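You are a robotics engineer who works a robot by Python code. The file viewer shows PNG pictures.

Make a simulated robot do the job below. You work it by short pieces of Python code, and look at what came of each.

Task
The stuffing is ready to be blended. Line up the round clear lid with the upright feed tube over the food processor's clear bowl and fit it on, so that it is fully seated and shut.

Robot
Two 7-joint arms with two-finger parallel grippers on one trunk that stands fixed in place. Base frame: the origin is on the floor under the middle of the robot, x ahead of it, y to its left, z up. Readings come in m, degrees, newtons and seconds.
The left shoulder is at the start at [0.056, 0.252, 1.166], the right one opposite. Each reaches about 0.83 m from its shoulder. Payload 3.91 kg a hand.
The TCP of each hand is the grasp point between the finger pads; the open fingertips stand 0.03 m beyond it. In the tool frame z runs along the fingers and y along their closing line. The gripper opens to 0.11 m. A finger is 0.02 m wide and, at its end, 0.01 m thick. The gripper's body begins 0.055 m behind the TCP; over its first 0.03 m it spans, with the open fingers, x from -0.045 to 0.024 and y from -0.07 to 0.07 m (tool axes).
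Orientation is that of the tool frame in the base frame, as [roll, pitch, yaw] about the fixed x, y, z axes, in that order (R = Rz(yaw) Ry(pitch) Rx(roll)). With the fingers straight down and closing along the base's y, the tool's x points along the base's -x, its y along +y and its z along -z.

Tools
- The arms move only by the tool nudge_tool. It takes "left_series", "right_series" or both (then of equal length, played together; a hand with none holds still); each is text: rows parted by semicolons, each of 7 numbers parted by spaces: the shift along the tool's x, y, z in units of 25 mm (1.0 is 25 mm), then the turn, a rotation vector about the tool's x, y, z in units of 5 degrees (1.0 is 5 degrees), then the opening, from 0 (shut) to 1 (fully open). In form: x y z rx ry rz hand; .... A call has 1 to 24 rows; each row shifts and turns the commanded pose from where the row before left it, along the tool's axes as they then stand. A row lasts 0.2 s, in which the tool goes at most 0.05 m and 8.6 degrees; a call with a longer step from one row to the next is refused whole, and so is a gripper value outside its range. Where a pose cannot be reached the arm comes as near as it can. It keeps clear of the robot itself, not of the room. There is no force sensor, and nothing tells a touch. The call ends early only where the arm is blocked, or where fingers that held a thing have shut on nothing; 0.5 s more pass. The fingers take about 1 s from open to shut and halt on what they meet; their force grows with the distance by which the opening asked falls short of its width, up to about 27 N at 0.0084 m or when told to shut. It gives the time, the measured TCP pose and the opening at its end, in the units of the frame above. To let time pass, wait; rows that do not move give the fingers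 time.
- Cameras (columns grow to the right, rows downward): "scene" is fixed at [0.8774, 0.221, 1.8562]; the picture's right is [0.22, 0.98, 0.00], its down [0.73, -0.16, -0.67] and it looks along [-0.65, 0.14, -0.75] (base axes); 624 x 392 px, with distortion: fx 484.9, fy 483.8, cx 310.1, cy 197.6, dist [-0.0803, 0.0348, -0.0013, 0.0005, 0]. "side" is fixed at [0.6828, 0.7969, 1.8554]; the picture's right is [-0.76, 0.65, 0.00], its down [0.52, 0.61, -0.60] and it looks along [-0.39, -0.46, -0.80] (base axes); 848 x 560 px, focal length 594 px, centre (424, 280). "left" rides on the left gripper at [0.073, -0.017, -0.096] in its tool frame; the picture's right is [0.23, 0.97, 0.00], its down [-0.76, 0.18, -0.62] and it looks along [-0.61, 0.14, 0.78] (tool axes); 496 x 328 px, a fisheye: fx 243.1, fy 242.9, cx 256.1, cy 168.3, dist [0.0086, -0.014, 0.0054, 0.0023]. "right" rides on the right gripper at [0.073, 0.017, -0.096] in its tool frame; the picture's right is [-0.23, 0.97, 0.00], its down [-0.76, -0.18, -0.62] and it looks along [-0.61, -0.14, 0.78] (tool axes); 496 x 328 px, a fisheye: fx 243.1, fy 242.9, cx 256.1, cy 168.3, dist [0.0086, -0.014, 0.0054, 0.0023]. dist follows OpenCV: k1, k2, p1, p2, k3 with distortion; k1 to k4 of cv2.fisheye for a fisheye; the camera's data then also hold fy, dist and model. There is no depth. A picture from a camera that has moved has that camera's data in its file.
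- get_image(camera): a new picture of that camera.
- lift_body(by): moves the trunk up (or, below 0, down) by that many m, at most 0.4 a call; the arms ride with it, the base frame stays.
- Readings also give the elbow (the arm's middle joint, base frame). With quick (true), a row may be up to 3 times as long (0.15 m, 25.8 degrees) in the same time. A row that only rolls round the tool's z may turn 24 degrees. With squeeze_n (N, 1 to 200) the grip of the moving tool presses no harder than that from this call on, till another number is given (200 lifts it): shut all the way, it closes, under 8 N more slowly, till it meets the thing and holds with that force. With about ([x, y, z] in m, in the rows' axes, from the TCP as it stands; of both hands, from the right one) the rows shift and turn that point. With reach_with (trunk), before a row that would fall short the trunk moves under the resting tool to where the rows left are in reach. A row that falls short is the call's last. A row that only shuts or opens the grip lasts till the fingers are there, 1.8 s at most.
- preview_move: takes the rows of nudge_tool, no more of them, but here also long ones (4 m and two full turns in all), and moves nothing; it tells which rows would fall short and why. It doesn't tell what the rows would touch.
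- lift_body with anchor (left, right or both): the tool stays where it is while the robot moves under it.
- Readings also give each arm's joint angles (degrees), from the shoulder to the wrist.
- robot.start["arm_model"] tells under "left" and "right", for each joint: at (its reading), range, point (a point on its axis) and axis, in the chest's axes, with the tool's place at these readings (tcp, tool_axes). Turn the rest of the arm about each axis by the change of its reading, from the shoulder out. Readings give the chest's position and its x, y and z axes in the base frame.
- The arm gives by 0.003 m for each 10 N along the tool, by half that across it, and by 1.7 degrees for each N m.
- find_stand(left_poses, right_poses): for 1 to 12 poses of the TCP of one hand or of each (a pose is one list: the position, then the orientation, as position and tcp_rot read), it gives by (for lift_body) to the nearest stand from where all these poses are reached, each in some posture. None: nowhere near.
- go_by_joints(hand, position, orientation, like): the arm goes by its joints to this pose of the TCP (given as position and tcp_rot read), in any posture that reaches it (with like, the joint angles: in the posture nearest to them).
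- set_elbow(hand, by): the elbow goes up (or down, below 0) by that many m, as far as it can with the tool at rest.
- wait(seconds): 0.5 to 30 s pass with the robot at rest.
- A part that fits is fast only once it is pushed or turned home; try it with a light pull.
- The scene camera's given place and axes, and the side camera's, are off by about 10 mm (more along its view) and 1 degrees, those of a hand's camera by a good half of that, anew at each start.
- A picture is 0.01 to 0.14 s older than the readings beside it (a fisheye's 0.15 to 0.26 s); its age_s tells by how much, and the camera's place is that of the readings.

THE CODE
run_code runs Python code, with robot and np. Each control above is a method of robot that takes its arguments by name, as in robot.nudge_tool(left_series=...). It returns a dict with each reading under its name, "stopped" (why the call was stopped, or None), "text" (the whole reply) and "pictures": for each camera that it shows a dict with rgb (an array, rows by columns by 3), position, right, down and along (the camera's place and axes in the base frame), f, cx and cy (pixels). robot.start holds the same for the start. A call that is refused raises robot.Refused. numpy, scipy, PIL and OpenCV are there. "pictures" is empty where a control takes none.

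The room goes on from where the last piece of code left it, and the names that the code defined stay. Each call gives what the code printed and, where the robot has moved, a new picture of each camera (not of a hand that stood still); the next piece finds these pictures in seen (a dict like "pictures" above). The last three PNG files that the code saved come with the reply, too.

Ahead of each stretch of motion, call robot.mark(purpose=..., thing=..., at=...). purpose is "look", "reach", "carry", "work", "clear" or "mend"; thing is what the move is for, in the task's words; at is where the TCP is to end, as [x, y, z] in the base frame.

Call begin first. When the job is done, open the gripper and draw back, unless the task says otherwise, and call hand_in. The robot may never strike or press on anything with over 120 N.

Request:
begin()

```text
The code runs in /workdir/runs/start0.
time: 0.0
left_position: [0.2426, 0.2731, 1.3769]
left_tcp_rot: [180.0, 0.1, 180.0]
left_gripper_width: 0.1095
left_joint angles: [24.4, 133.3, 55.3, 103.7, -26.6, 115.2, -127.3]
left_elbow: [0.0703, 0.478, 1.4114]
right_position: [0.3654, 0.0058, 1.3441]
right_tcp_rot: [180.0, 0.1, -180.0]
right_gripper_width: 0.1101
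right_joint angles: [153.8, 6.4, -74.9, 74.9, -52.9, 115.2, -97.4]
right_elbow: [0.3095, -0.2621, 1.3858]
trunk travel left (down, up): [-0.427, 0.087]
chest position: [0.0375, 0.0009, 1.1746]
chest axes: [[0.9149, 0.0, -0.4037], [0.0, 1.0, 0.0], [0.4037, 0.0, 0.9149]]
at 0 s; pictures: scene, right, left, side
```

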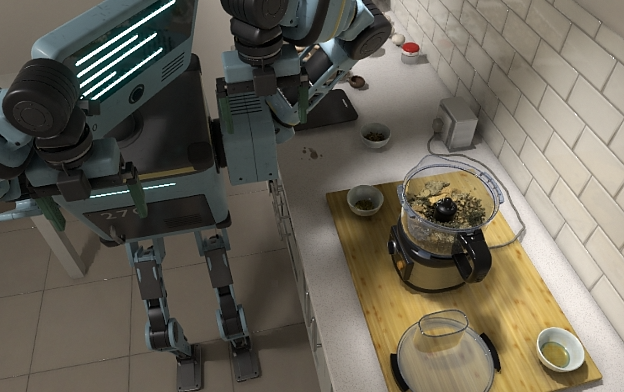

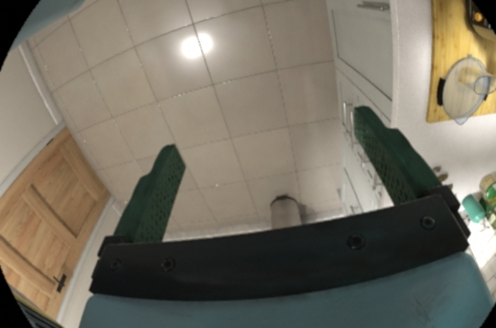

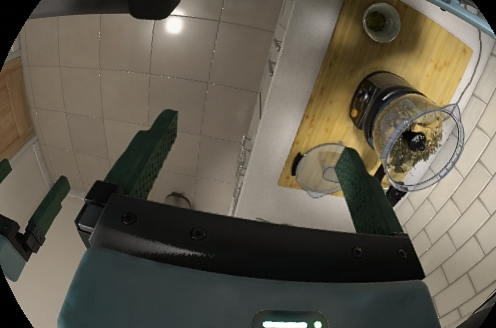

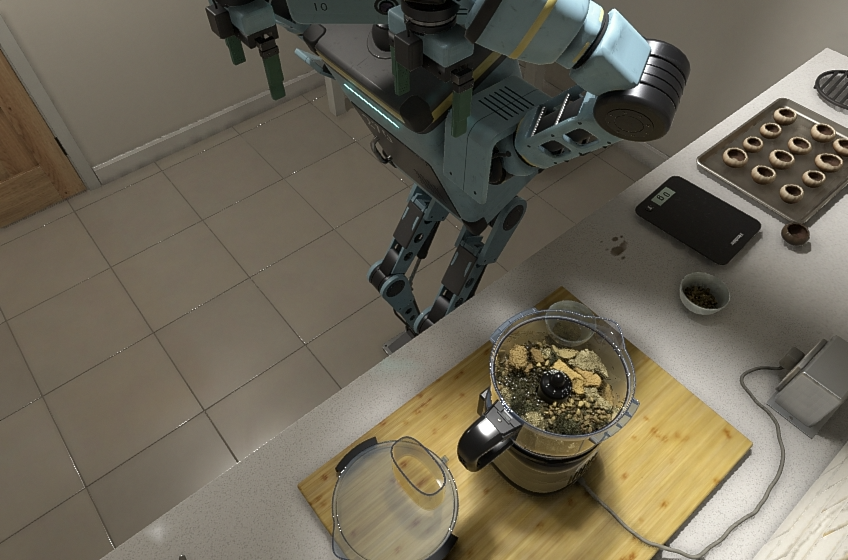

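```python
from PIL import Image
import cv2, json
S=robot.start
print(S.keys())
for k,v in S['pictures'].items():
    print(k,{a:(b if a!='rgb' else b.shape) for a,b in v.items()})
print(S['arm_model'])
def crop(p,box,s,name):
    im=Image.fromarray(p['rgb']).crop(box); im=im.resize((int(im.width*s),int(im.height*s)),Image.BICUBIC); im.save(name)
P=S['pictures']
crop(P['side'],(440,280,670,510),5,'a.png')
crop(P['side'],(300,410,490,560),6,'b.png')
crop(P['scene'],(360,140,540,392),5,'c.png')
```

```text
dict_keys(['stopped', 'text', 'time', 'left_position', 'left_tcp_rot', 'left_gripper_width', 'left_joint angles', 'left_elbow', 'right_position', 'right_tcp_rot', 'right_gripper_width', 'right_joint angles', 'right_elbow', 'trunk travel left (down, up)', 'chest position', 'chest axes', 'pictures', 'arm_model'])
scene {'position': array([0.8774, 0.221 , 1.8562]), 'right': array([0.2172, 0.9761, 0.    ]), 'down': array([ 0.7277, -0.1619, -0.6665]), 'along': array([-0.6506,  0.1448, -0.7455]), 'f': 484.9, 'cx': 310.1, 'cy': 197.6, 'fy': 483.8, 'dist': array([-0.0803,  0.0348, -0.0013,  0.0005,  0.    ]), 'model': 'radial', 'age_s': 0.033, 'rgb': (392, 624, 3)}
right {'position': array([0.2925, 0.0215, 1.4399]), 'right': array([ 0.2269,  0.974 , -0.001 ]), 'down': array([ 0.761 , -0.1767,  0.6242]), 'along': array([ 0.6077, -0.1424, -0.7813]), 'f': 243.1, 'cx': 256.1, 'cy': 168.3, 'fy': 242.9, 'dist': array([ 0.0086, -0.014 ,  0.0054,  0.0023]), 'model': 'fisheye', 'age_s': 0.186, 'rgb': (328, 496, 3)}
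left {'position': array([0.1707, 0.2576, 1.4744]), 'right': array([-2.266e-01,  9.740e-01,  4.000e-04]), 'down': array([0.7617, 0.177 , 0.6233]), 'along': array([ 0.607 ,  0.1416, -0.782 ]), 'f': 243.1, 'cx': 256.1, 'cy': 168.3, 'fy': 242.9, 'dist': array([ 0.0086, -0.014 ,  0.0054,  0.0023]), 'model': 'fisheye', 'age_s': 0.2, 'rgb': (328, 496, 3)}
side {'position': array([0.6828, 0.7969, 1.8554]), 'right': array([-0.7624,  0.6471,  0.    ]), 'down': array([ 0.5185,  0.611 , -0.5982]), 'along': array([-0.3871, -0.4561, -0.8014]), 'f': 594.1, 'cx': 424.0, 'cy': 280.0, 'age_s': 0.019, 'rgb': (560, 848, 3)}
{'left': {'at': [24.42, 133.28, 55.31, 103.69, -26.62, 115.16, -127.29], 'range': [[-66.0, 170.0], [-23.0, 147.0], [-147.0, 147.0], [2.0, 144.0], [-164.0, 164.0], [-115.0, 115.0], [-172.0, 172.0]], 'point': [[0.02, 0.182, 0.0], [0.02, 0.252, 0.0], [-0.0083, 0.3247, 0.0623], [-0.0662, 0.4774, 0.2311], [-0.0401, 0.4238, 0.3149], [0.0288, 0.2734, 0.4424], [0.0511, 0.2734, 0.3921]], 'axis': [[0.0, -1.0, 0.0], [0.9105, 0.0, 0.4135], [0.2834, -0.728, -0.6242], [0.92, 0.3901, -0.0373], [-0.3301, 0.72, -0.6104], [0.7278, 0.6059, 0.3213], [-0.4038, 0.0, 0.9148]], 'slides': [False, False, False, False, False, False, False], 'tcp': [0.1056, 0.2734, 0.2686], 'tool_axes': [[-0.9148, 0.0, -0.4038], [-0.0001, 1.0, 0.0], [0.4038, 0.0, -0.9148]]}, 'right': {'at': [153.81, 6.36, -74.88, 74.93, -52.87, 115.17, -97.37], 'range': [[-66.0, 170.0], [-23.0, 147.0], [-147.0, 147.0], [2.0, 144.0], [-164.0, 164.0], [-115.0, 115.0], [-172.0, 172.0]], 'point': [[0.02, -0.182, 0.0], [0.02, -0.252, 0.0], [0.0638, -0.2631, 0.089], [0.1604, -0.2601, 0.3031], [0.168, -0.1826, 0.3701], [0.1541, 0.005, 0.4612], [0.1764, 0.005, 0.4109]], 'axis': [[0.0, -1.0, 0.0], [0.8973, 0.0, -0.4413], [0.4386, -0.1108, 0.8918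], [-0.879, -0.2592, 0.4001], [-0.0664, 0.8976, 0.4357], [-0.907, 0.1277, -0.4013], [0.4046, 0.0001, -0.9145]], 'slides': [False, False, False, False, False, False, False], 'tcp': [0.231, 0.005, 0.2874], 'tool_axes': [[-0.9145, -0.0005, -0.4046], [-0.0005, 1.0, -0.0001], [0.4046, 0.0001, -0.9145]]}}
at 0 s; pictures: a.png, b.png, c.png
```

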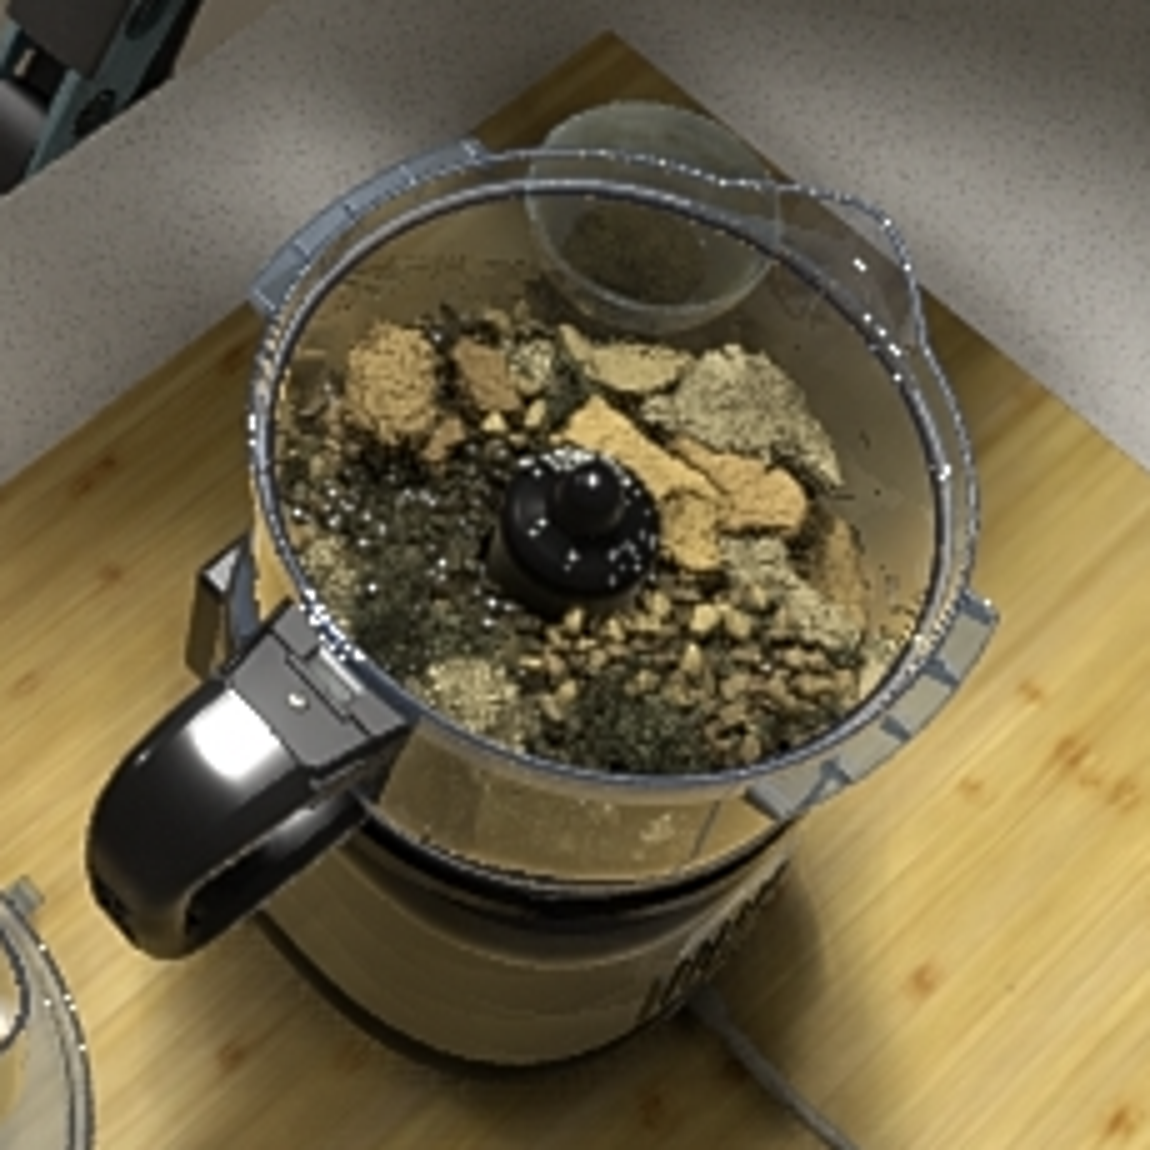

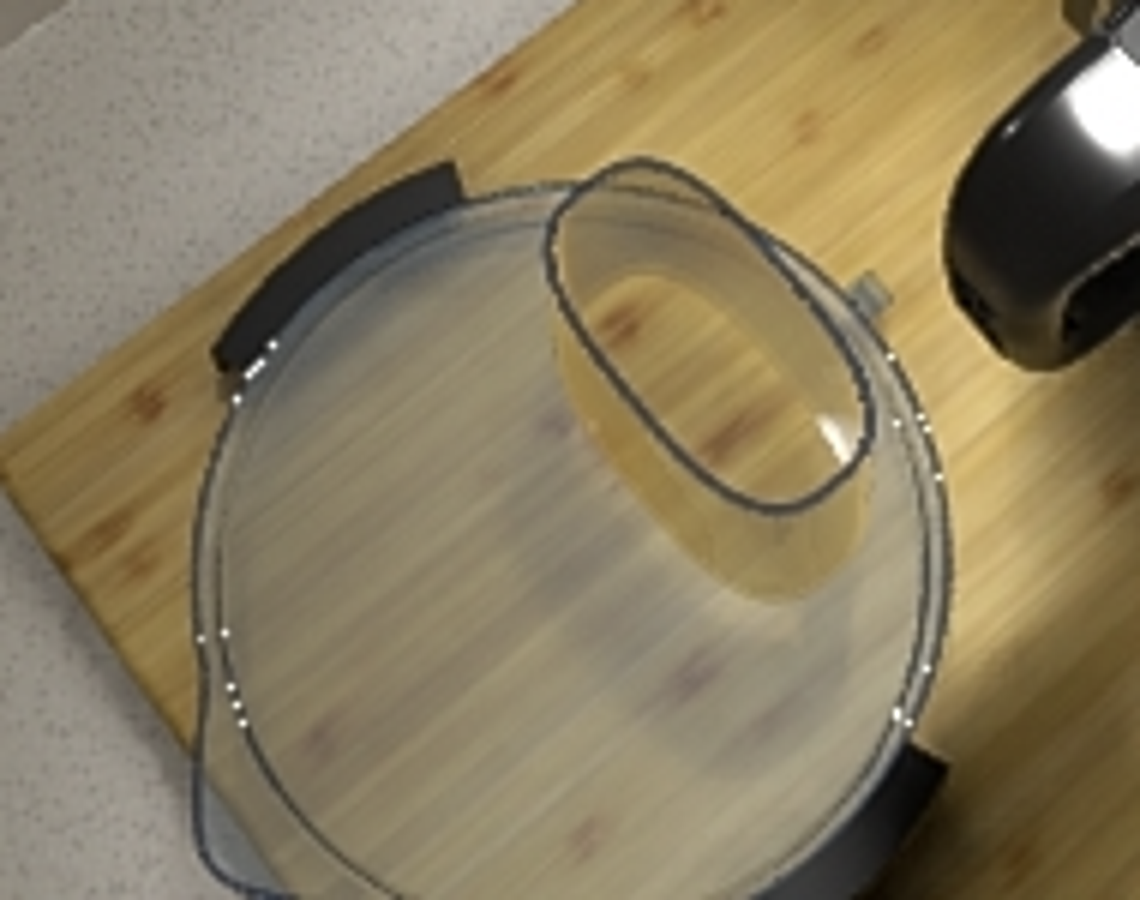

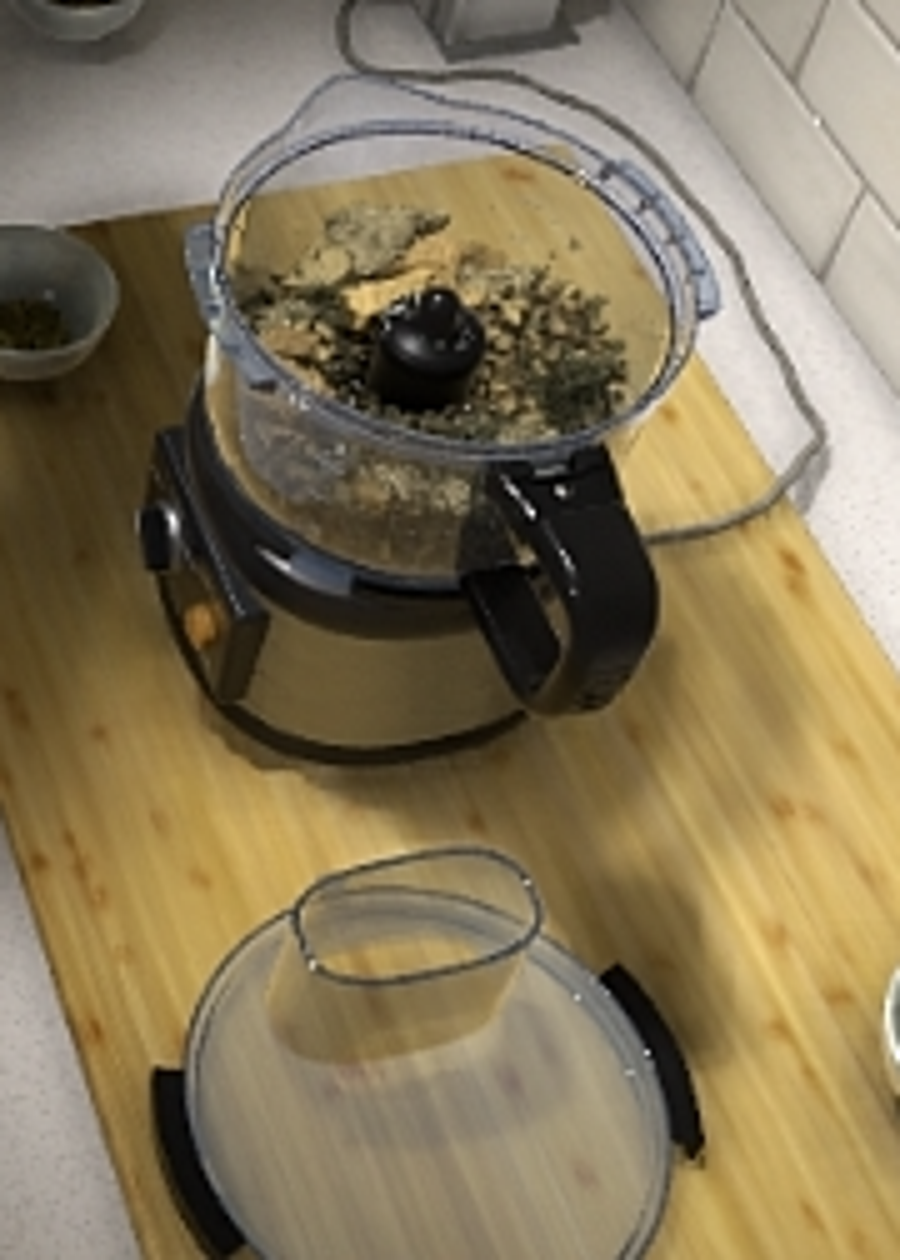

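```python
def Kof(p): return np.array([[p['f'],0,p['cx']],[0,p.get('fy',p['f']),p['cy']],[0,0,1.]])
def Rof(p): return np.array([p['right'],p['down'],p['along']],float)
def ray(p,uv):
    uv=np.array(uv,float).reshape(-1,1,2)
    m=p.get('model')
    if m=='fisheye': n=cv2.fisheye.undistortPoints(uv,Kof(p),np.array(p['dist'],float))
    elif m=='radial': n=cv2.undistortPoints(uv,Kof(p),np.array(p['dist'],float))
    else: n=cv2.undistortPoints(uv,Kof(p),None)
    n=n.reshape(-1,2); d=np.c_[n,np.ones(len(n))]@Rof(p)
    return d/np.linalg.norm(d,axis=1,keepdims=True)
def proj(p,X):
    X=np.array(X,float).reshape(-1,3); c=(X-p['position'])@Rof(p).T
    m=p.get('model'); z=np.zeros(3)
    if m=='fisheye':
        r=np.hypot(c[:,0],c[:,1]); th=np.arctan2(r,c[:,2]); k=p['dist']
        td=th*(1+k[0]*th**2+k[1]*th**4+k[2]*th**6+k[3]*th**8); s=td/np.maximum(r,1e-12)
        return np.c_[p['f']*c[:,0]*s+p['cx'],p['fy']*c[:,1]*s+p['cy']]
    u,_=cv2.projectPoints(c.reshape(-1,1,3),z,z,Kof(p),np.array(p['dist'],float) if m=='radial' else None)
    return u.reshape(-1,2)
def onz(p,uv,z):
    d=ray(p,uv); t=(z-p['position'][2])/d[:,2]; return p['position']+d*t[:,None]
def tri(obs):
    A=np.zeros((3,3));b=np.zeros(3)
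    for p,uv in obs:
        d=ray(p,uv)[0];M=np.eye(3)-np.outer(d,d);A+=M;b+=M@p['position']
    X=np.linalg.solve(A,b)
    return X,[np.round(proj(p,X)[0]-uv,1) for p,uv in obs]
def un(box,s,xy): return np.array([box[0]+xy[0]/s-0.5,box[1]+xy[1]/s-0.5])
A=lambda *xy: un((440,280),5,xy); B=lambda *xy: un((300,410),6,xy); C=lambda *xy: un((360,140),5,xy)
sd,sc=P['side'],P['scene']
np.set_printoptions(precision=4,suppress=True)
print('knob',tri([(sd,A(592,480)),(sc,C(440,300))]))
print('handle dot',tri([(sd,A(296,700)),(sc,C(563,490))]))
print('spout',tri([(sd,A(880,212)),(sc,C(340,78))]))
print('board corner',tri([(sd,(752,443)),(sc,C(565,147))]))
print('board corner2',tri([(sd,A(610,32)),(sc,(326,193))]))
print('tube centre',tri([(sd,B(710,335)),(sc,C(418,915))]))
print('clip1',tri([(sd,B(452,162)),(sc,C(153,1070))]))
print('clip2',tri([(sd,B(947,767)),(sc,C(617,965))]))
crop(P['left'],(270,50,490,230),5,'a.png')
crop(P['right'],(410,20,496,140),8,'b.png')
crop(P['scene'],(380,290,520,392),8,'c.png')
```

```text
knob (array([0.3063, 0.6285, 1.1345]), [array([-1.7,  3.3]), array([-1.2, -2.2])])
handle dot (array([0.4176, 0.6258, 1.1514]), [array([-1.7,  3.3]), array([-1.3, -2.2])])
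spout (array([0.1914, 0.6283, 1.1516]), [array([-1.7,  3.3]), array([-1. , -2.2])])
board corner (array([0.0444, 0.865 , 0.9185]), [array([-1.9,  3.6]), array([-1. , -2.1])])
board corner2 (array([0.0371, 0.4486, 0.9108]), [array([-1.5,  3. ]), array([-0.9, -2.3])])
tube centre (array([0.5015, 0.565 , 1.0061]), [array([-2. ,  3.6]), array([-1.7, -2.6])])
clip1 (array([0.5089, 0.464 , 0.9328]), [array([-2.2,  3.6]), array([-1.7, -2.9])])
clip2 (array([0.5113, 0.6646, 0.937 ]), [array([-2.2,  4.1]), array([-1.9, -2.7])])
at 0 s; pictures: a.png, b.png, c.png
```

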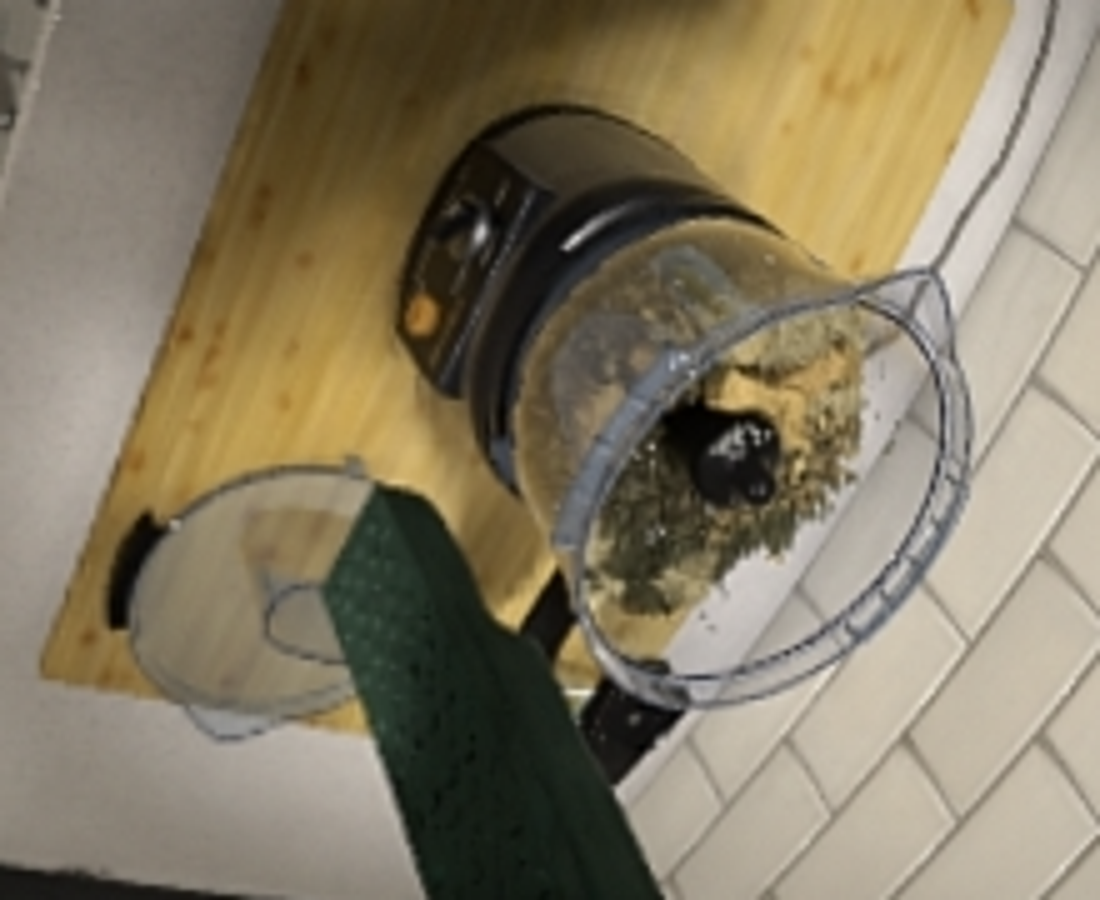

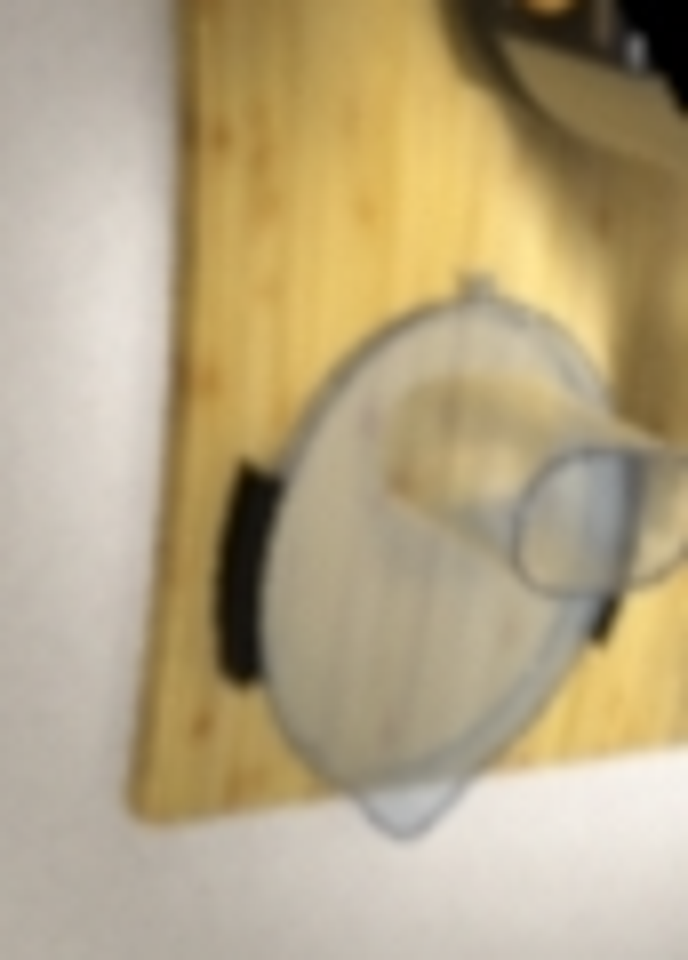

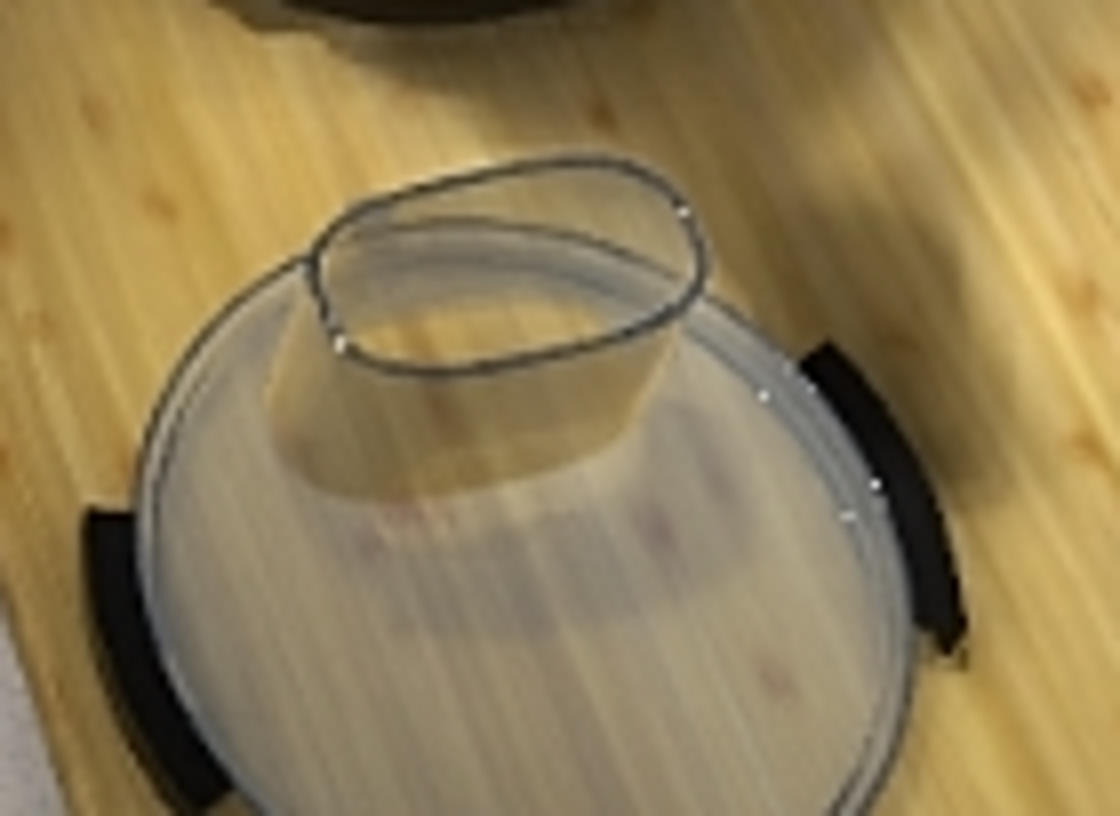

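```python
from scipy.spatial.transform import Rotation as Rot, Slerp
from scipy.optimize import least_squares
def Rdown(phi):  # tool x points along azimuth phi (deg), z down
    c,s=np.cos(np.radians(phi)),np.sin(np.radians(phi))
    x=np.array([c,s,0]);z=np.array([0,0,-1.]);return np.c_[x,np.cross(z,x),z]
def Rr(rpy): return Rot.from_euler('xyz',rpy,degrees=True).as_matrix()
def rpy(R): return Rot.from_matrix(R).as_euler('xyz',degrees=True)
def rows_from(p0,R0,poses):
    out=[]
    for p,R,g in poses:
        d=R0.T@(np.array(p)-p0)/0.025; r=Rot.from_matrix(R0.T@R).as_rotvec(degrees=True)/5
        out.append(' '.join('%.4f'%v for v in [*d,*r,g])); p0,R0=np.array(p),R
    return '; '.join(out)
AM=S['arm_model']['left']
def fk(q,st=S):
    T=np.eye(4);pts=[]
    for i in range(7):
        pts.append((T@np.r_[AM['point'][i],1])[:3])
        R=Rot.from_rotvec(np.array(AM['axis'][i])*np.radians(q[i]-AM['at'][i])).as_matrix();p=np.array(AM['point'][i])
        M=np.eye(4);M[:3,:3]=R;M[:3,3]=p-R@p;T=T@M
    Cx=np.array(st['chest axes']).T;c=np.array(st['chest position'])
    return c+Cx@(T@np.r_[AM['tcp'],1])[:3],Cx@T[:3,:3]@np.array(AM['tool_axes']).T,[c+Cx@p for p in pts]
print(fk(AM['at']))
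p0=np.array(S['left_position']);R0=Rr(S['left_tcp_rot'])
for a,b in [(90,270),(270,90),(90,-90),(270,450)]:
    poses=[([0.40,0.45,1.27],Rdown((180+a)/2),1),([0.51,0.555,1.15],Rdown(a),1),([0.5015,0.565,0.975],Rdown(a),1),([0.56,0.55,1.1],Rdown(a),1),([0.53,0.55,1.25],Rdown(a+(b-a)/3),1),([0.45,0.58,1.26],Rdown(a+(b-a)*2/3),1),([0.353,0.627,1.26],Rdown(b),1),([0.353,0.627,1.19],Rdown(b),1)]
    try: print(a,b,robot.preview_move(left_series=rows_from(p0,R0,poses))['text'])
    except Exception as e: print(a,b,e)
```

```text
(array([0.2425, 0.2743, 1.3777]), array([[-1.    , -0.0001,  0.0001],
       [ 0.    ,  1.    ,  0.    ],
       [-0.0001,  0.    , -1.    ]]), [array([0.0558, 0.1829, 1.1665]), array([0.0558, 0.2529, 1.1665]), array([0.0551, 0.3256, 1.2349]), array([0.0702, 0.4783, 1.4128]), array([0.1279, 0.4247, 1.4789]), array([0.2424, 0.2743, 1.5677]), array([0.2425, 0.2743, 1.5127])])
90 270 left hand would fall short: row 1, 2, 3, 4, 5, 6 (row 1: joint 6, 7 at its end (1 is at the shoulder); short by 0.095 m and 17.0 degrees; another posture of the arm reaches the last pose; with reach_with the robot looks for a place from which the rows are in reach)
270 90 left hand would fall short: row 6, 7, 8 (row 6: joint 6, 7 at its end (1 is at the shoulder); short by 0.062 m and 43.0 degrees; another posture of the arm reaches the last pose; with reach_with the robot looks for a place from which the rows are in reach)
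90 -90 left hand would fall short: row 1, 2, 3, 4, 5, 6 (row 1: joint 6, 7 at its end (1 is at the shoulder); short by 0.095 m and 17.0 degrees; another posture of the arm reaches the last pose; with reach_with the robot looks for a place from which the rows are in reach)
270 450 every row is in reach
at 0 s; pictures: scene, side
```

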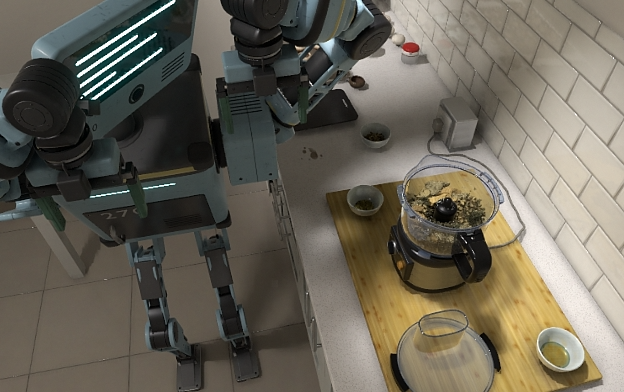

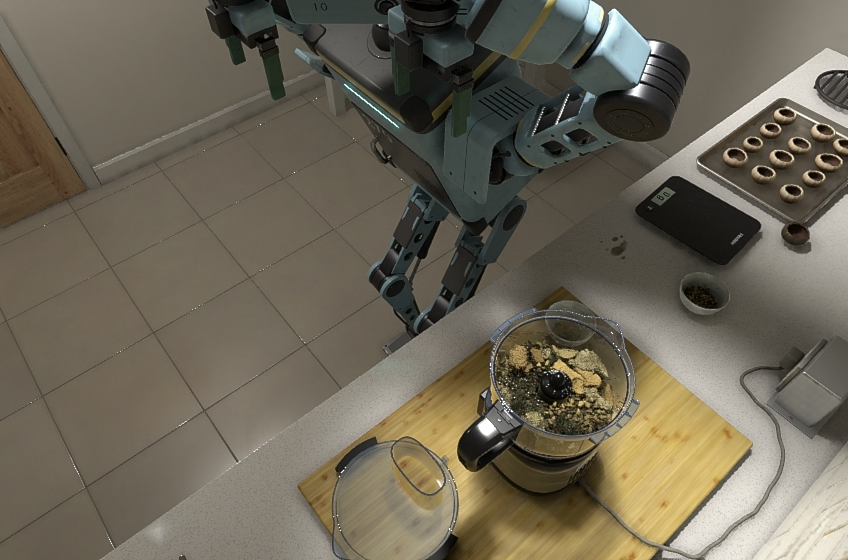

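```python
from PIL import ImageDraw
def view(p,box,s,name,curves=(),grid=0,gain=1.0,pts=()):
    a=p['rgb']
    if gain!=1: a=(255*(a/255.)**(1/gain)).astype(np.uint8)
    im=Image.fromarray(a).crop(box); im=im.resize((int(im.width*s),int(im.height*s)),Image.BICUBIC)
    d=ImageDraw.Draw(im)
    for X,col in curves:
        u=(proj(p,X)+0.5-np.array(box[:2]))*s
        for x,y in u: d.ellipse([x-1.3,y-1.3,x+1.3,y+1.3],fill=col)
    for U,col in pts:
        u=(np.array(U)+0.5-np.array(box[:2]))*s
        for x,y in u: d.ellipse([x-1.3,y-1.3,x+1.3,y+1.3],fill=col)
    if name: im.save(name)
    return im
def line(a,b,n=20): return np.linspace(a,b,n)
def rect(p,R,x0,x1,y0,y1,z):
    c=[[x0,y0,z],[x1,y0,z],[x1,y1,z],[x0,y1,z]]
    return np.vstack([line(c[i],c[(i+1)%4]) for i in range(4)])@R.T+p
def circ(c,r,n=90):
    t=np.linspace(0,2*np.pi,n,endpoint=False);return np.array(c)+np.c_[r*np.cos(t),r*np.sin(t),0*t]
pr=np.array(S['right_position']);RR=Rr(S['right_tcp_rot'])
cv=[]
for p_,R_ in [(p0,R0),(pr,RR)]:
    cv+= [(rect(p_,R_,-.045,.024,-.07,.07,-.055),'red'),(np.array([[0,.055,.03],[0,-.055,.03]])@R_.T+p_,'yellow'),(line([0,0,0],[0,0,-.19])@R_.T+p_,'cyan')]
view(sd,(190,0,560,160),3.5,'a.png',cv,gain=1.6)
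view(sc,(0,0,400,250),3.2,'b.png',cv,gain=1.6)
view(P['left'],(0,130,120,300),6,'c.png',cv,gain=1.5)
print('handle tip',tri([(sd,A(120,905)),(sc,C(605,680))]))
print('handle top corners',tri([(sd,A(222,678)),(sc,C(533,520))]),tri([(sd,A(312,790)),(sc,C(625,500))]))
```

```text
handle tip (array([0.4754, 0.6264, 1.1109]), [array([-1.9,  3.5]), array([-1.5, -2.3])])
handle top corners (array([0.4275, 0.6094, 1.1509]), [array([-1.7,  3.3]), array([-1.3, -2.2])]) (array([0.4302, 0.645 , 1.1535]), [array([-1.1,  2.2]), array([-0.9, -1.4])])
at 0 s; pictures: a.png, b.png, c.png
```

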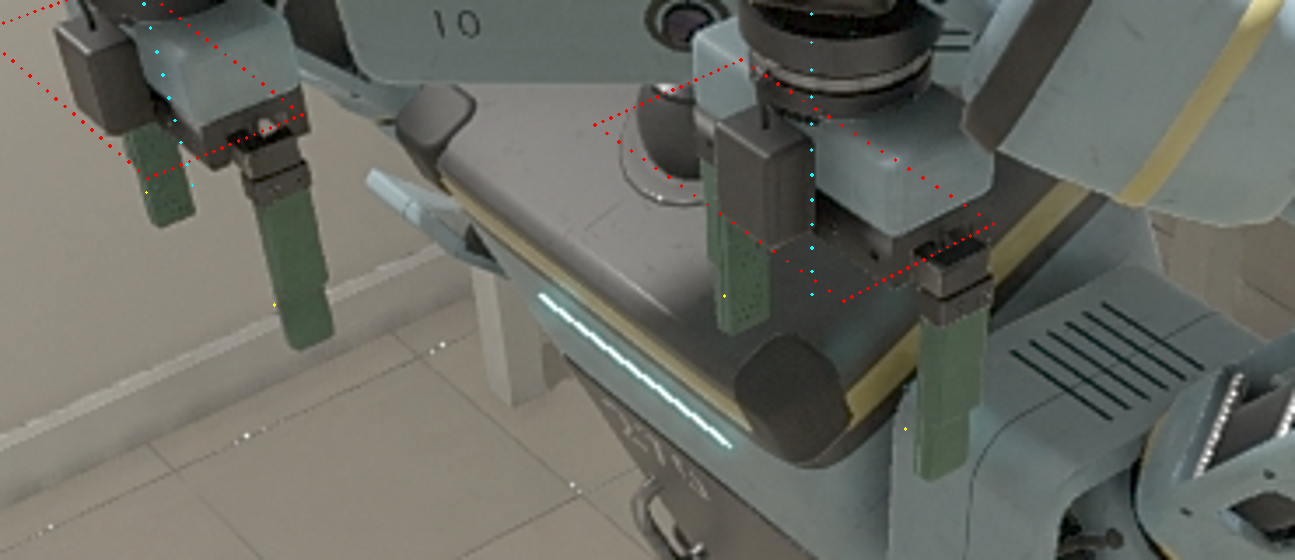

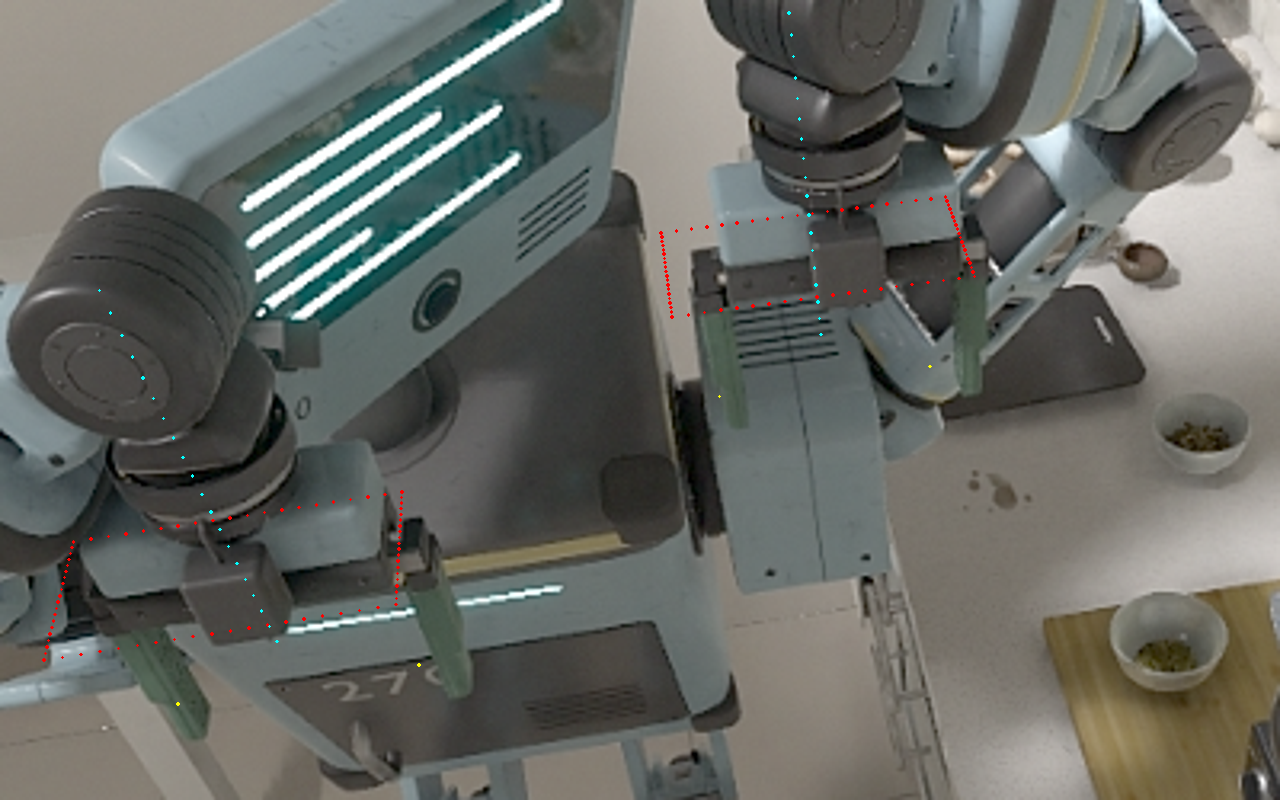

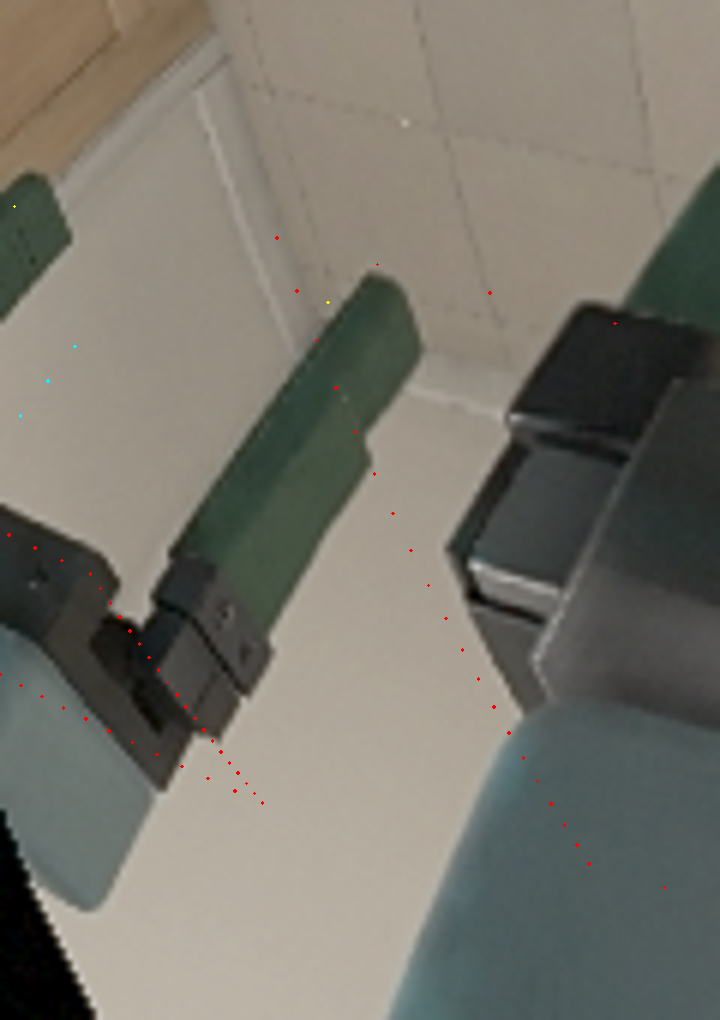

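```python
def fingers(p,R,w):
    return np.vstack([rect(p,R,-.01,.01,w/2,w/2+.01,.03)[::5],rect(p,R,-.01,.01,-w/2-.01,-w/2,.03)[::5]])
view(P['left'],(120,90,400,200),5,'a.png',[(fingers(p0,R0,.11),'red')],gain=1.5)
view(P['right'],(130,90,410,200),5,'b.png',[(fingers(pr,RR,.11),'red')],gain=1.5)
view(P['left'],(330,0,496,140),7,'c.png',gain=1.3)
print(R0.T@(P['left']['position']-p0), Rof(P['left'])@R0)
```

```text
[ 0.0717 -0.0155 -0.0976] [[ 0.2266  0.974  -0.0008]
 [-0.7628  0.177  -0.622 ]
 [-0.6056  0.1416  0.7831]]
at 0 s; pictures: a.png, b.png, c.png
```

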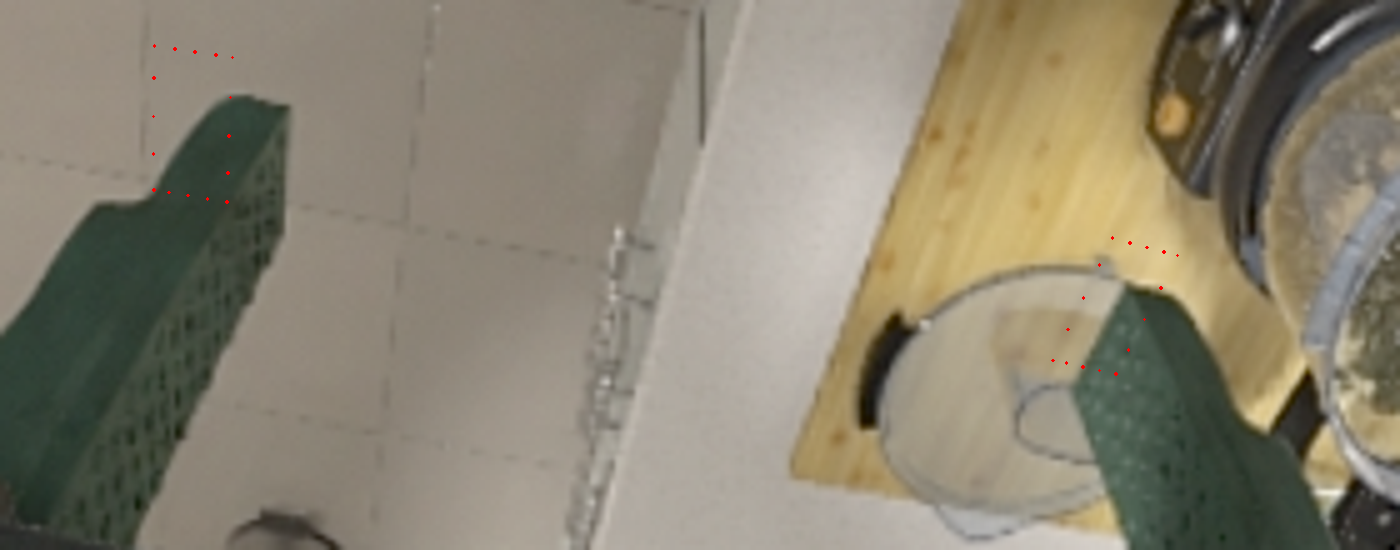

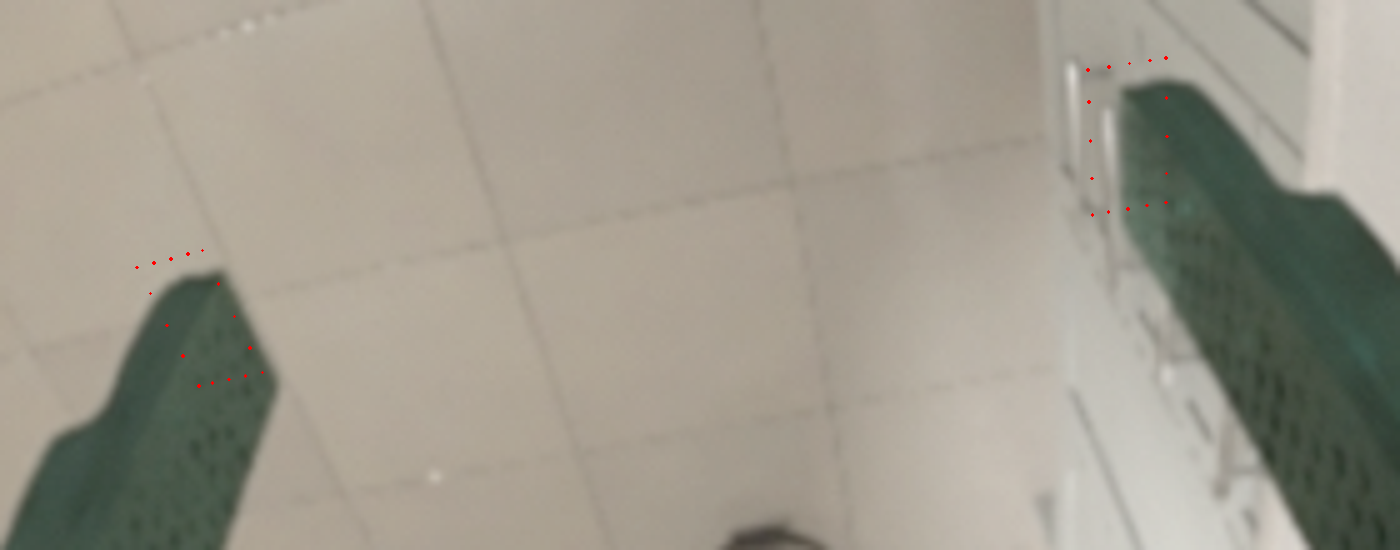

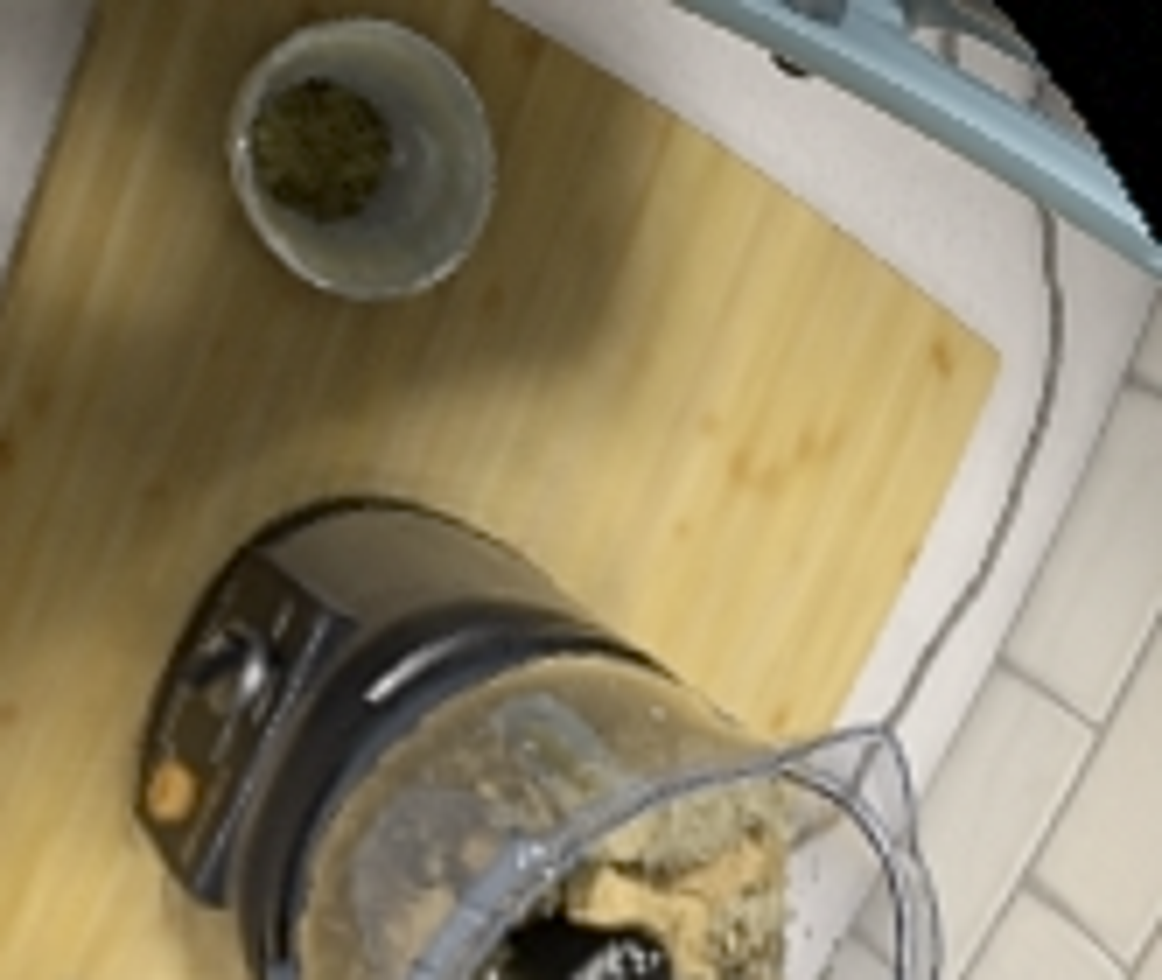

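```python
CAMS=['scene','side','left','right']
corr={k:np.zeros(6) for k in CAMS}
def adj(p,c):
    q=dict(p);R=Rof(p);U,_,V=np.linalg.svd(R);R=U@V
    q['position']=p['position']+R.T@c[:3];R2=Rot.from_rotvec(c[3:]).as_matrix()@R
    q['right'],q['down'],q['along']=R2;return q
PIC={'sc0':('scene',sc),'sd0':('side',sd),'l0':('left',P['left']),'r0':('right',P['right'])}
known=[];obs={}
def K_(pic,X,uv,w=1.): known.append((pic,np.array(X),np.array(uv),w))
def O(name,pic,uv,w=1.): obs.setdefault(name,[]).append((pic,np.array(uv,float),w))
TL=lambda *x:p0+R0@np.array(x); TR=lambda *x:pr+RR@np.array(x)
f=lambda *xy:un((190,0),3.5,xy)
K_('sd0',TL(0,.064,.029),f(948,472));K_('sd0',TL(0,-.055,.03),f(749,327));K_('sd0',TR(0,.064,.029),f(315,344));K_('sd0',TR(0,-.055,.03),f(177,220))
f=lambda *xy:un((0,0),3.2,xy)
K_('sc0',TL(-.01,.06,.03),f(971,393));K_('sc0',TL(-.01,-.06,.03),f(738,427));K_('sc0',TR(-.01,.06,.03),f(460,697));K_('sc0',TR(-.01,-.06,.03),f(196,739))
f=lambda *xy:un((120,90),5,xy)
for X,u in [((.01,-.055,.03),(290,106)),((-.01,-.055,.03),(284,235)),((.01,.055,.03),(1127,285)),((-.01,.055,.03),(1073,385))]: K_('l0',TL(*X),f(*u),.6)
f=lambda *xy:un((130,90),5,xy)
for X,u in [((.01,-.055,.03),(224,270)),((-.01,-.055,.03),(278,382)),((.01,.055,.03),(1120,90)),((-.01,.055,.03),(1125,222))]: K_('r0',TR(*X),f(*u),.6)
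f=lambda *xy:un((0,130),6,xy)
K_('l0',TR(-.01,.065,.029),f(422,348),.5);K_('l0',TR(-.01,-.055,.03),f(72,238),.5)
L=lambda *xy:un((270,50),5,xy);L2=lambda *xy:un((330,0),7,xy);Rg=lambda *xy:un((410,20),8,xy);C2=lambda *xy:un((380,290),8,xy)
O('knob','sd0',A(592,482));O('knob','sc0',C(440,303));O('knob','l0',L(760,490))
O('dot','sd0',A(296,700));O('dot','sc0',C(563,490));O('dot','l0',L(635,719))
O('spout','sd0',A(880,212),.5);O('spout','sc0',C(340,78),.5);O('spout','l0',L(933,271),.5)
O('bc1','sd0',(752,443));O('bc1','sc0',C(565,147));O('bc1','l0',L2(1001,355))
O('bc2','sd0',A(610,32));O('bc2','sc0',(326,193))
O('bc3','sd0',(297.5,486));O('bc3','l0',L(45,676));O('bc3','r0',Rg(145,826))
O('clip1','sd0',B(452,162));O('clip1','sc0',C2(85,508));O('clip1','l0',L(149,513),.5);O('clip1','r0',Rg(246,460),.5)
O('clip2','sd0',B(947,767));O('clip2','sc0',C2(828,342))
O('tab','sd0',B(880,285));O('tab','l0',L(353,458));O('tab','r0',Rg(476,277))
O('orange','sc0',C(200,625));O('orange','l0',L(420,316))
O('knot1','sc0',C(518,172));O('knot1','l0',L2(941,355))
O('lspout','l0',L(222,740),.7);O('lspout','r0',Rg(405,838),.7);O('lspout','sd0',B(212,872),.7)
O('tube','sd0',B(710,335));O('tube','sc0',C(418,915))
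level=['bc1','bc2','bc3','knot1']
def bundle():
    names=[n for n in obs if len(obs[n])>1]
    X0=[tri([(adj(PIC[p][1],corr[PIC[p][0]]),uv) for p,uv,w in obs[n]])[0] for n in names]
    def res(v,show=False):
        c={k:v[6*i:6*i+6] for i,k in enumerate(CAMS)};X=v[24:].reshape(-1,3)
        Q={k:adj(p,c[cam]) for k,(cam,p) in PIC.items()};r=[]
        for k in CAMS:
            s=np.r_[[.008,.008,.015],[np.radians(.8)]*3]*(1 if k in('scene','side') else .55);r+=list(c[k]/s*.7)
        for p,Xk,uv,w in known:
            e=(proj(Q[p],Xk)[0]-uv);r+=list(e*w)
            if show:print('K',p,np.round(e,1),end=' ')
        for n,x in zip(names,X):
            if show:print('\n',n,x,end=' ')
            for p,uv,w in obs[n]:
                e=proj(Q[p],x)[0]-uv;r+=list(e*w)
                if show:print(p,np.round(e,1),end=' ')
        z=np.array([X[names.index(n),2] for n in level]);r+=list((z-z.mean())/.001)
        return np.array(r)
    s=least_squares(res,np.r_[np.concatenate([corr[k] for k in CAMS]),np.ravel(X0)],x_scale=.01,loss='soft_l1')
    res(s.x,True)
    for i,k in enumerate(CAMS): corr[k]=s.x[6*i:6*i+6];print('\n',k,corr[k][:3],np.degrees(corr[k][3:]),end='')
    return dict(zip(names,s.x[24:].reshape(-1,3)))
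PT=bundle()
SD,SC=adj(sd,corr['side']),adj(sc,corr['scene'])
print()
print('handle tip',tri([(SD,A(120,905)),(SC,C(605,680))]))
print('handle top corners',tri([(SD,A(222,678)),(SC,C(533,520))]),tri([(SD,A(312,790)),(SC,C(625,500))]))
```

```text
K sd0 [-0.2 -0.5] K sd0 [ 0.7 -0. ] K sd0 [-0.3 -0.6] K sd0 [0.1 0.6] K sc0 [-0.1  0.1] K sc0 [0.6 0.1] K sc0 [-0.2 -0.1] K sc0 [0.1 0.2] K l0 [ 0.6 -1.2] K l0 [0.1 0.2] K l0 [-0.1 -1.4] K l0 [-1.   1.3] K r0 [-0.3 -1.1] K r0 [0.9 1.1] K r0 [-0.1 -1.3] K r0 [-0.7  1.2] K l0 [-0.2  2. ] K l0 [-0.4  1. ] 
 knob [0.3006 0.6125 1.14  ] sd0 [-0.2  0.3] sc0 [-0.1 -0.6] l0 [-0.  -0.1] 
 dot [0.4112 0.6107 1.156 ] sd0 [0.1 0. ] sc0 [-0.  -0.1] l0 [-0.3  0.1] 
 spout [0.1879 0.6117 1.1616] sd0 [-0.4  0.2] sc0 [ 0.5 -0.8] l0 [-0.1 -0.4] 
 bc1 [0.036  0.8437 0.927 ] sd0 [-0. -0.] sc0 [-0.1 -0.3] l0 [0.  0.4] 
 bc2 [0.0358 0.4294 0.927 ] sd0 [-0.1  0. ] sc0 [ 0.1 -0.2] 
 bc3 [0.6408 0.4302 0.9271] sd0 [0.3 0.1] l0 [-0.4  0. ] r0 [-0.1  0.1] 
 clip1 [0.5021 0.4481 0.9411] sd0 [0.4 0. ] sc0 [-0.4  0.3] l0 [-0.1  0.6] r0 [1.1 0.9] 
 clip2 [0.503  0.6482 0.9433] sd0 [ 0. -0.] sc0 [0.  0.1] 
 tab [0.4371 0.5465 0.9411] sd0 [-0.5  0.1] l0 [ 0.5 -0.1] r0 [ 0.2 -0.4] 
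 orange [0.3324 0.5202 0.9878] sc0 [-0.2  0.1] l0 [0.2 0.1] 
 knot1 [0.0516 0.8092 0.9272] sc0 [0.1 0.4] l0 [ 0.2 -0.3] 
 lspout [0.6534 0.5537 0.9431] l0 [ 0.1 -0.1] r0 [-0.1  0.2] sd0 [ 0. -0.] 
 tube [0.495  0.5493 1.0129] sd0 [ 0. -0.] sc0 [0.  0.1] 
 scene [-0.0034  0.0018  0.0013] [-0.7304  0.8028 -0.1702]
 side [-0.0011 -0.0048  0.0007] [-0.4963  0.562   0.3025]
 left [-0.0043 -0.0041 -0.0084] [0.1168 0.2044 0.4702]
 right [-0.0043 -0.002   0.0015] [ 0.0283 -0.3109 -0.1619]
handle tip (array([0.4688, 0.6113, 1.1155]), [array([ 0. , -0.1]), array([0. , 0.1])])
handle top corners (array([0.4215, 0.5943, 1.1558]), [array([-0.,  0.]), array([-0., -0.])]) (array([0.4238, 0.6299, 1.1578]), [array([ 0.6, -1.2]), array([0.5, 0.8])])
at 0 s; pictures: none, as the robot has not moved
```

```python
def ortho(p,c,z,half=0.13,n=780,gain=1.2,step=.02):
    xs=np.linspace(-half,half,n);X,Y=np.meshgrid(c[0]+xs,c[1]-xs)
    u=proj(p,np.c_[X.ravel(),Y.ravel(),np.full(X.size,z)]).astype(np.float32).reshape(n,n,2)
    a=cv2.remap(p['rgb'],u[...,0],u[...,1],cv2.INTER_CUBIC);a=(255*(a/255.)**(1/gain)).astype(np.uint8)
    im=Image.fromarray(a);d=ImageDraw.Draw(im);k=int(half/step)
    for i in range(-k,k+1):
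        for j in range(-k,k+1):
            x=(i*step+half)/(2*half)*(n-1);y=(j*step+half)/(2*half)*(n-1);d.ellipse([x-1.5,y-1.5,x+1.5,y+1.5],fill='red' if i*j==0 else 'cyan')
    return im
def cat(ims,name):
    W=Image.new('RGB',(sum(i.width for i in ims),max(i.height for i in ims)));x=0
    for i in ims:W.paste(i,(x,0));x+=i.width
    W.save(name)
cat([ortho(SD,(.495,.549),1.013,.06,600,step=.01),ortho(SC,(.495,.549),1.013,.06,600,step=.01)],'a.png')
cat([ortho(SD,(.54,.55),.943),ortho(SC,(.54,.55),.943)],'b.png')
cat([ortho(SD,(.3005,.612),1.163),ortho(SC,(.3005,.612),1.163)],'c.png')
```

```text
at 0 s; pictures: a.png, b.png, c.png
```

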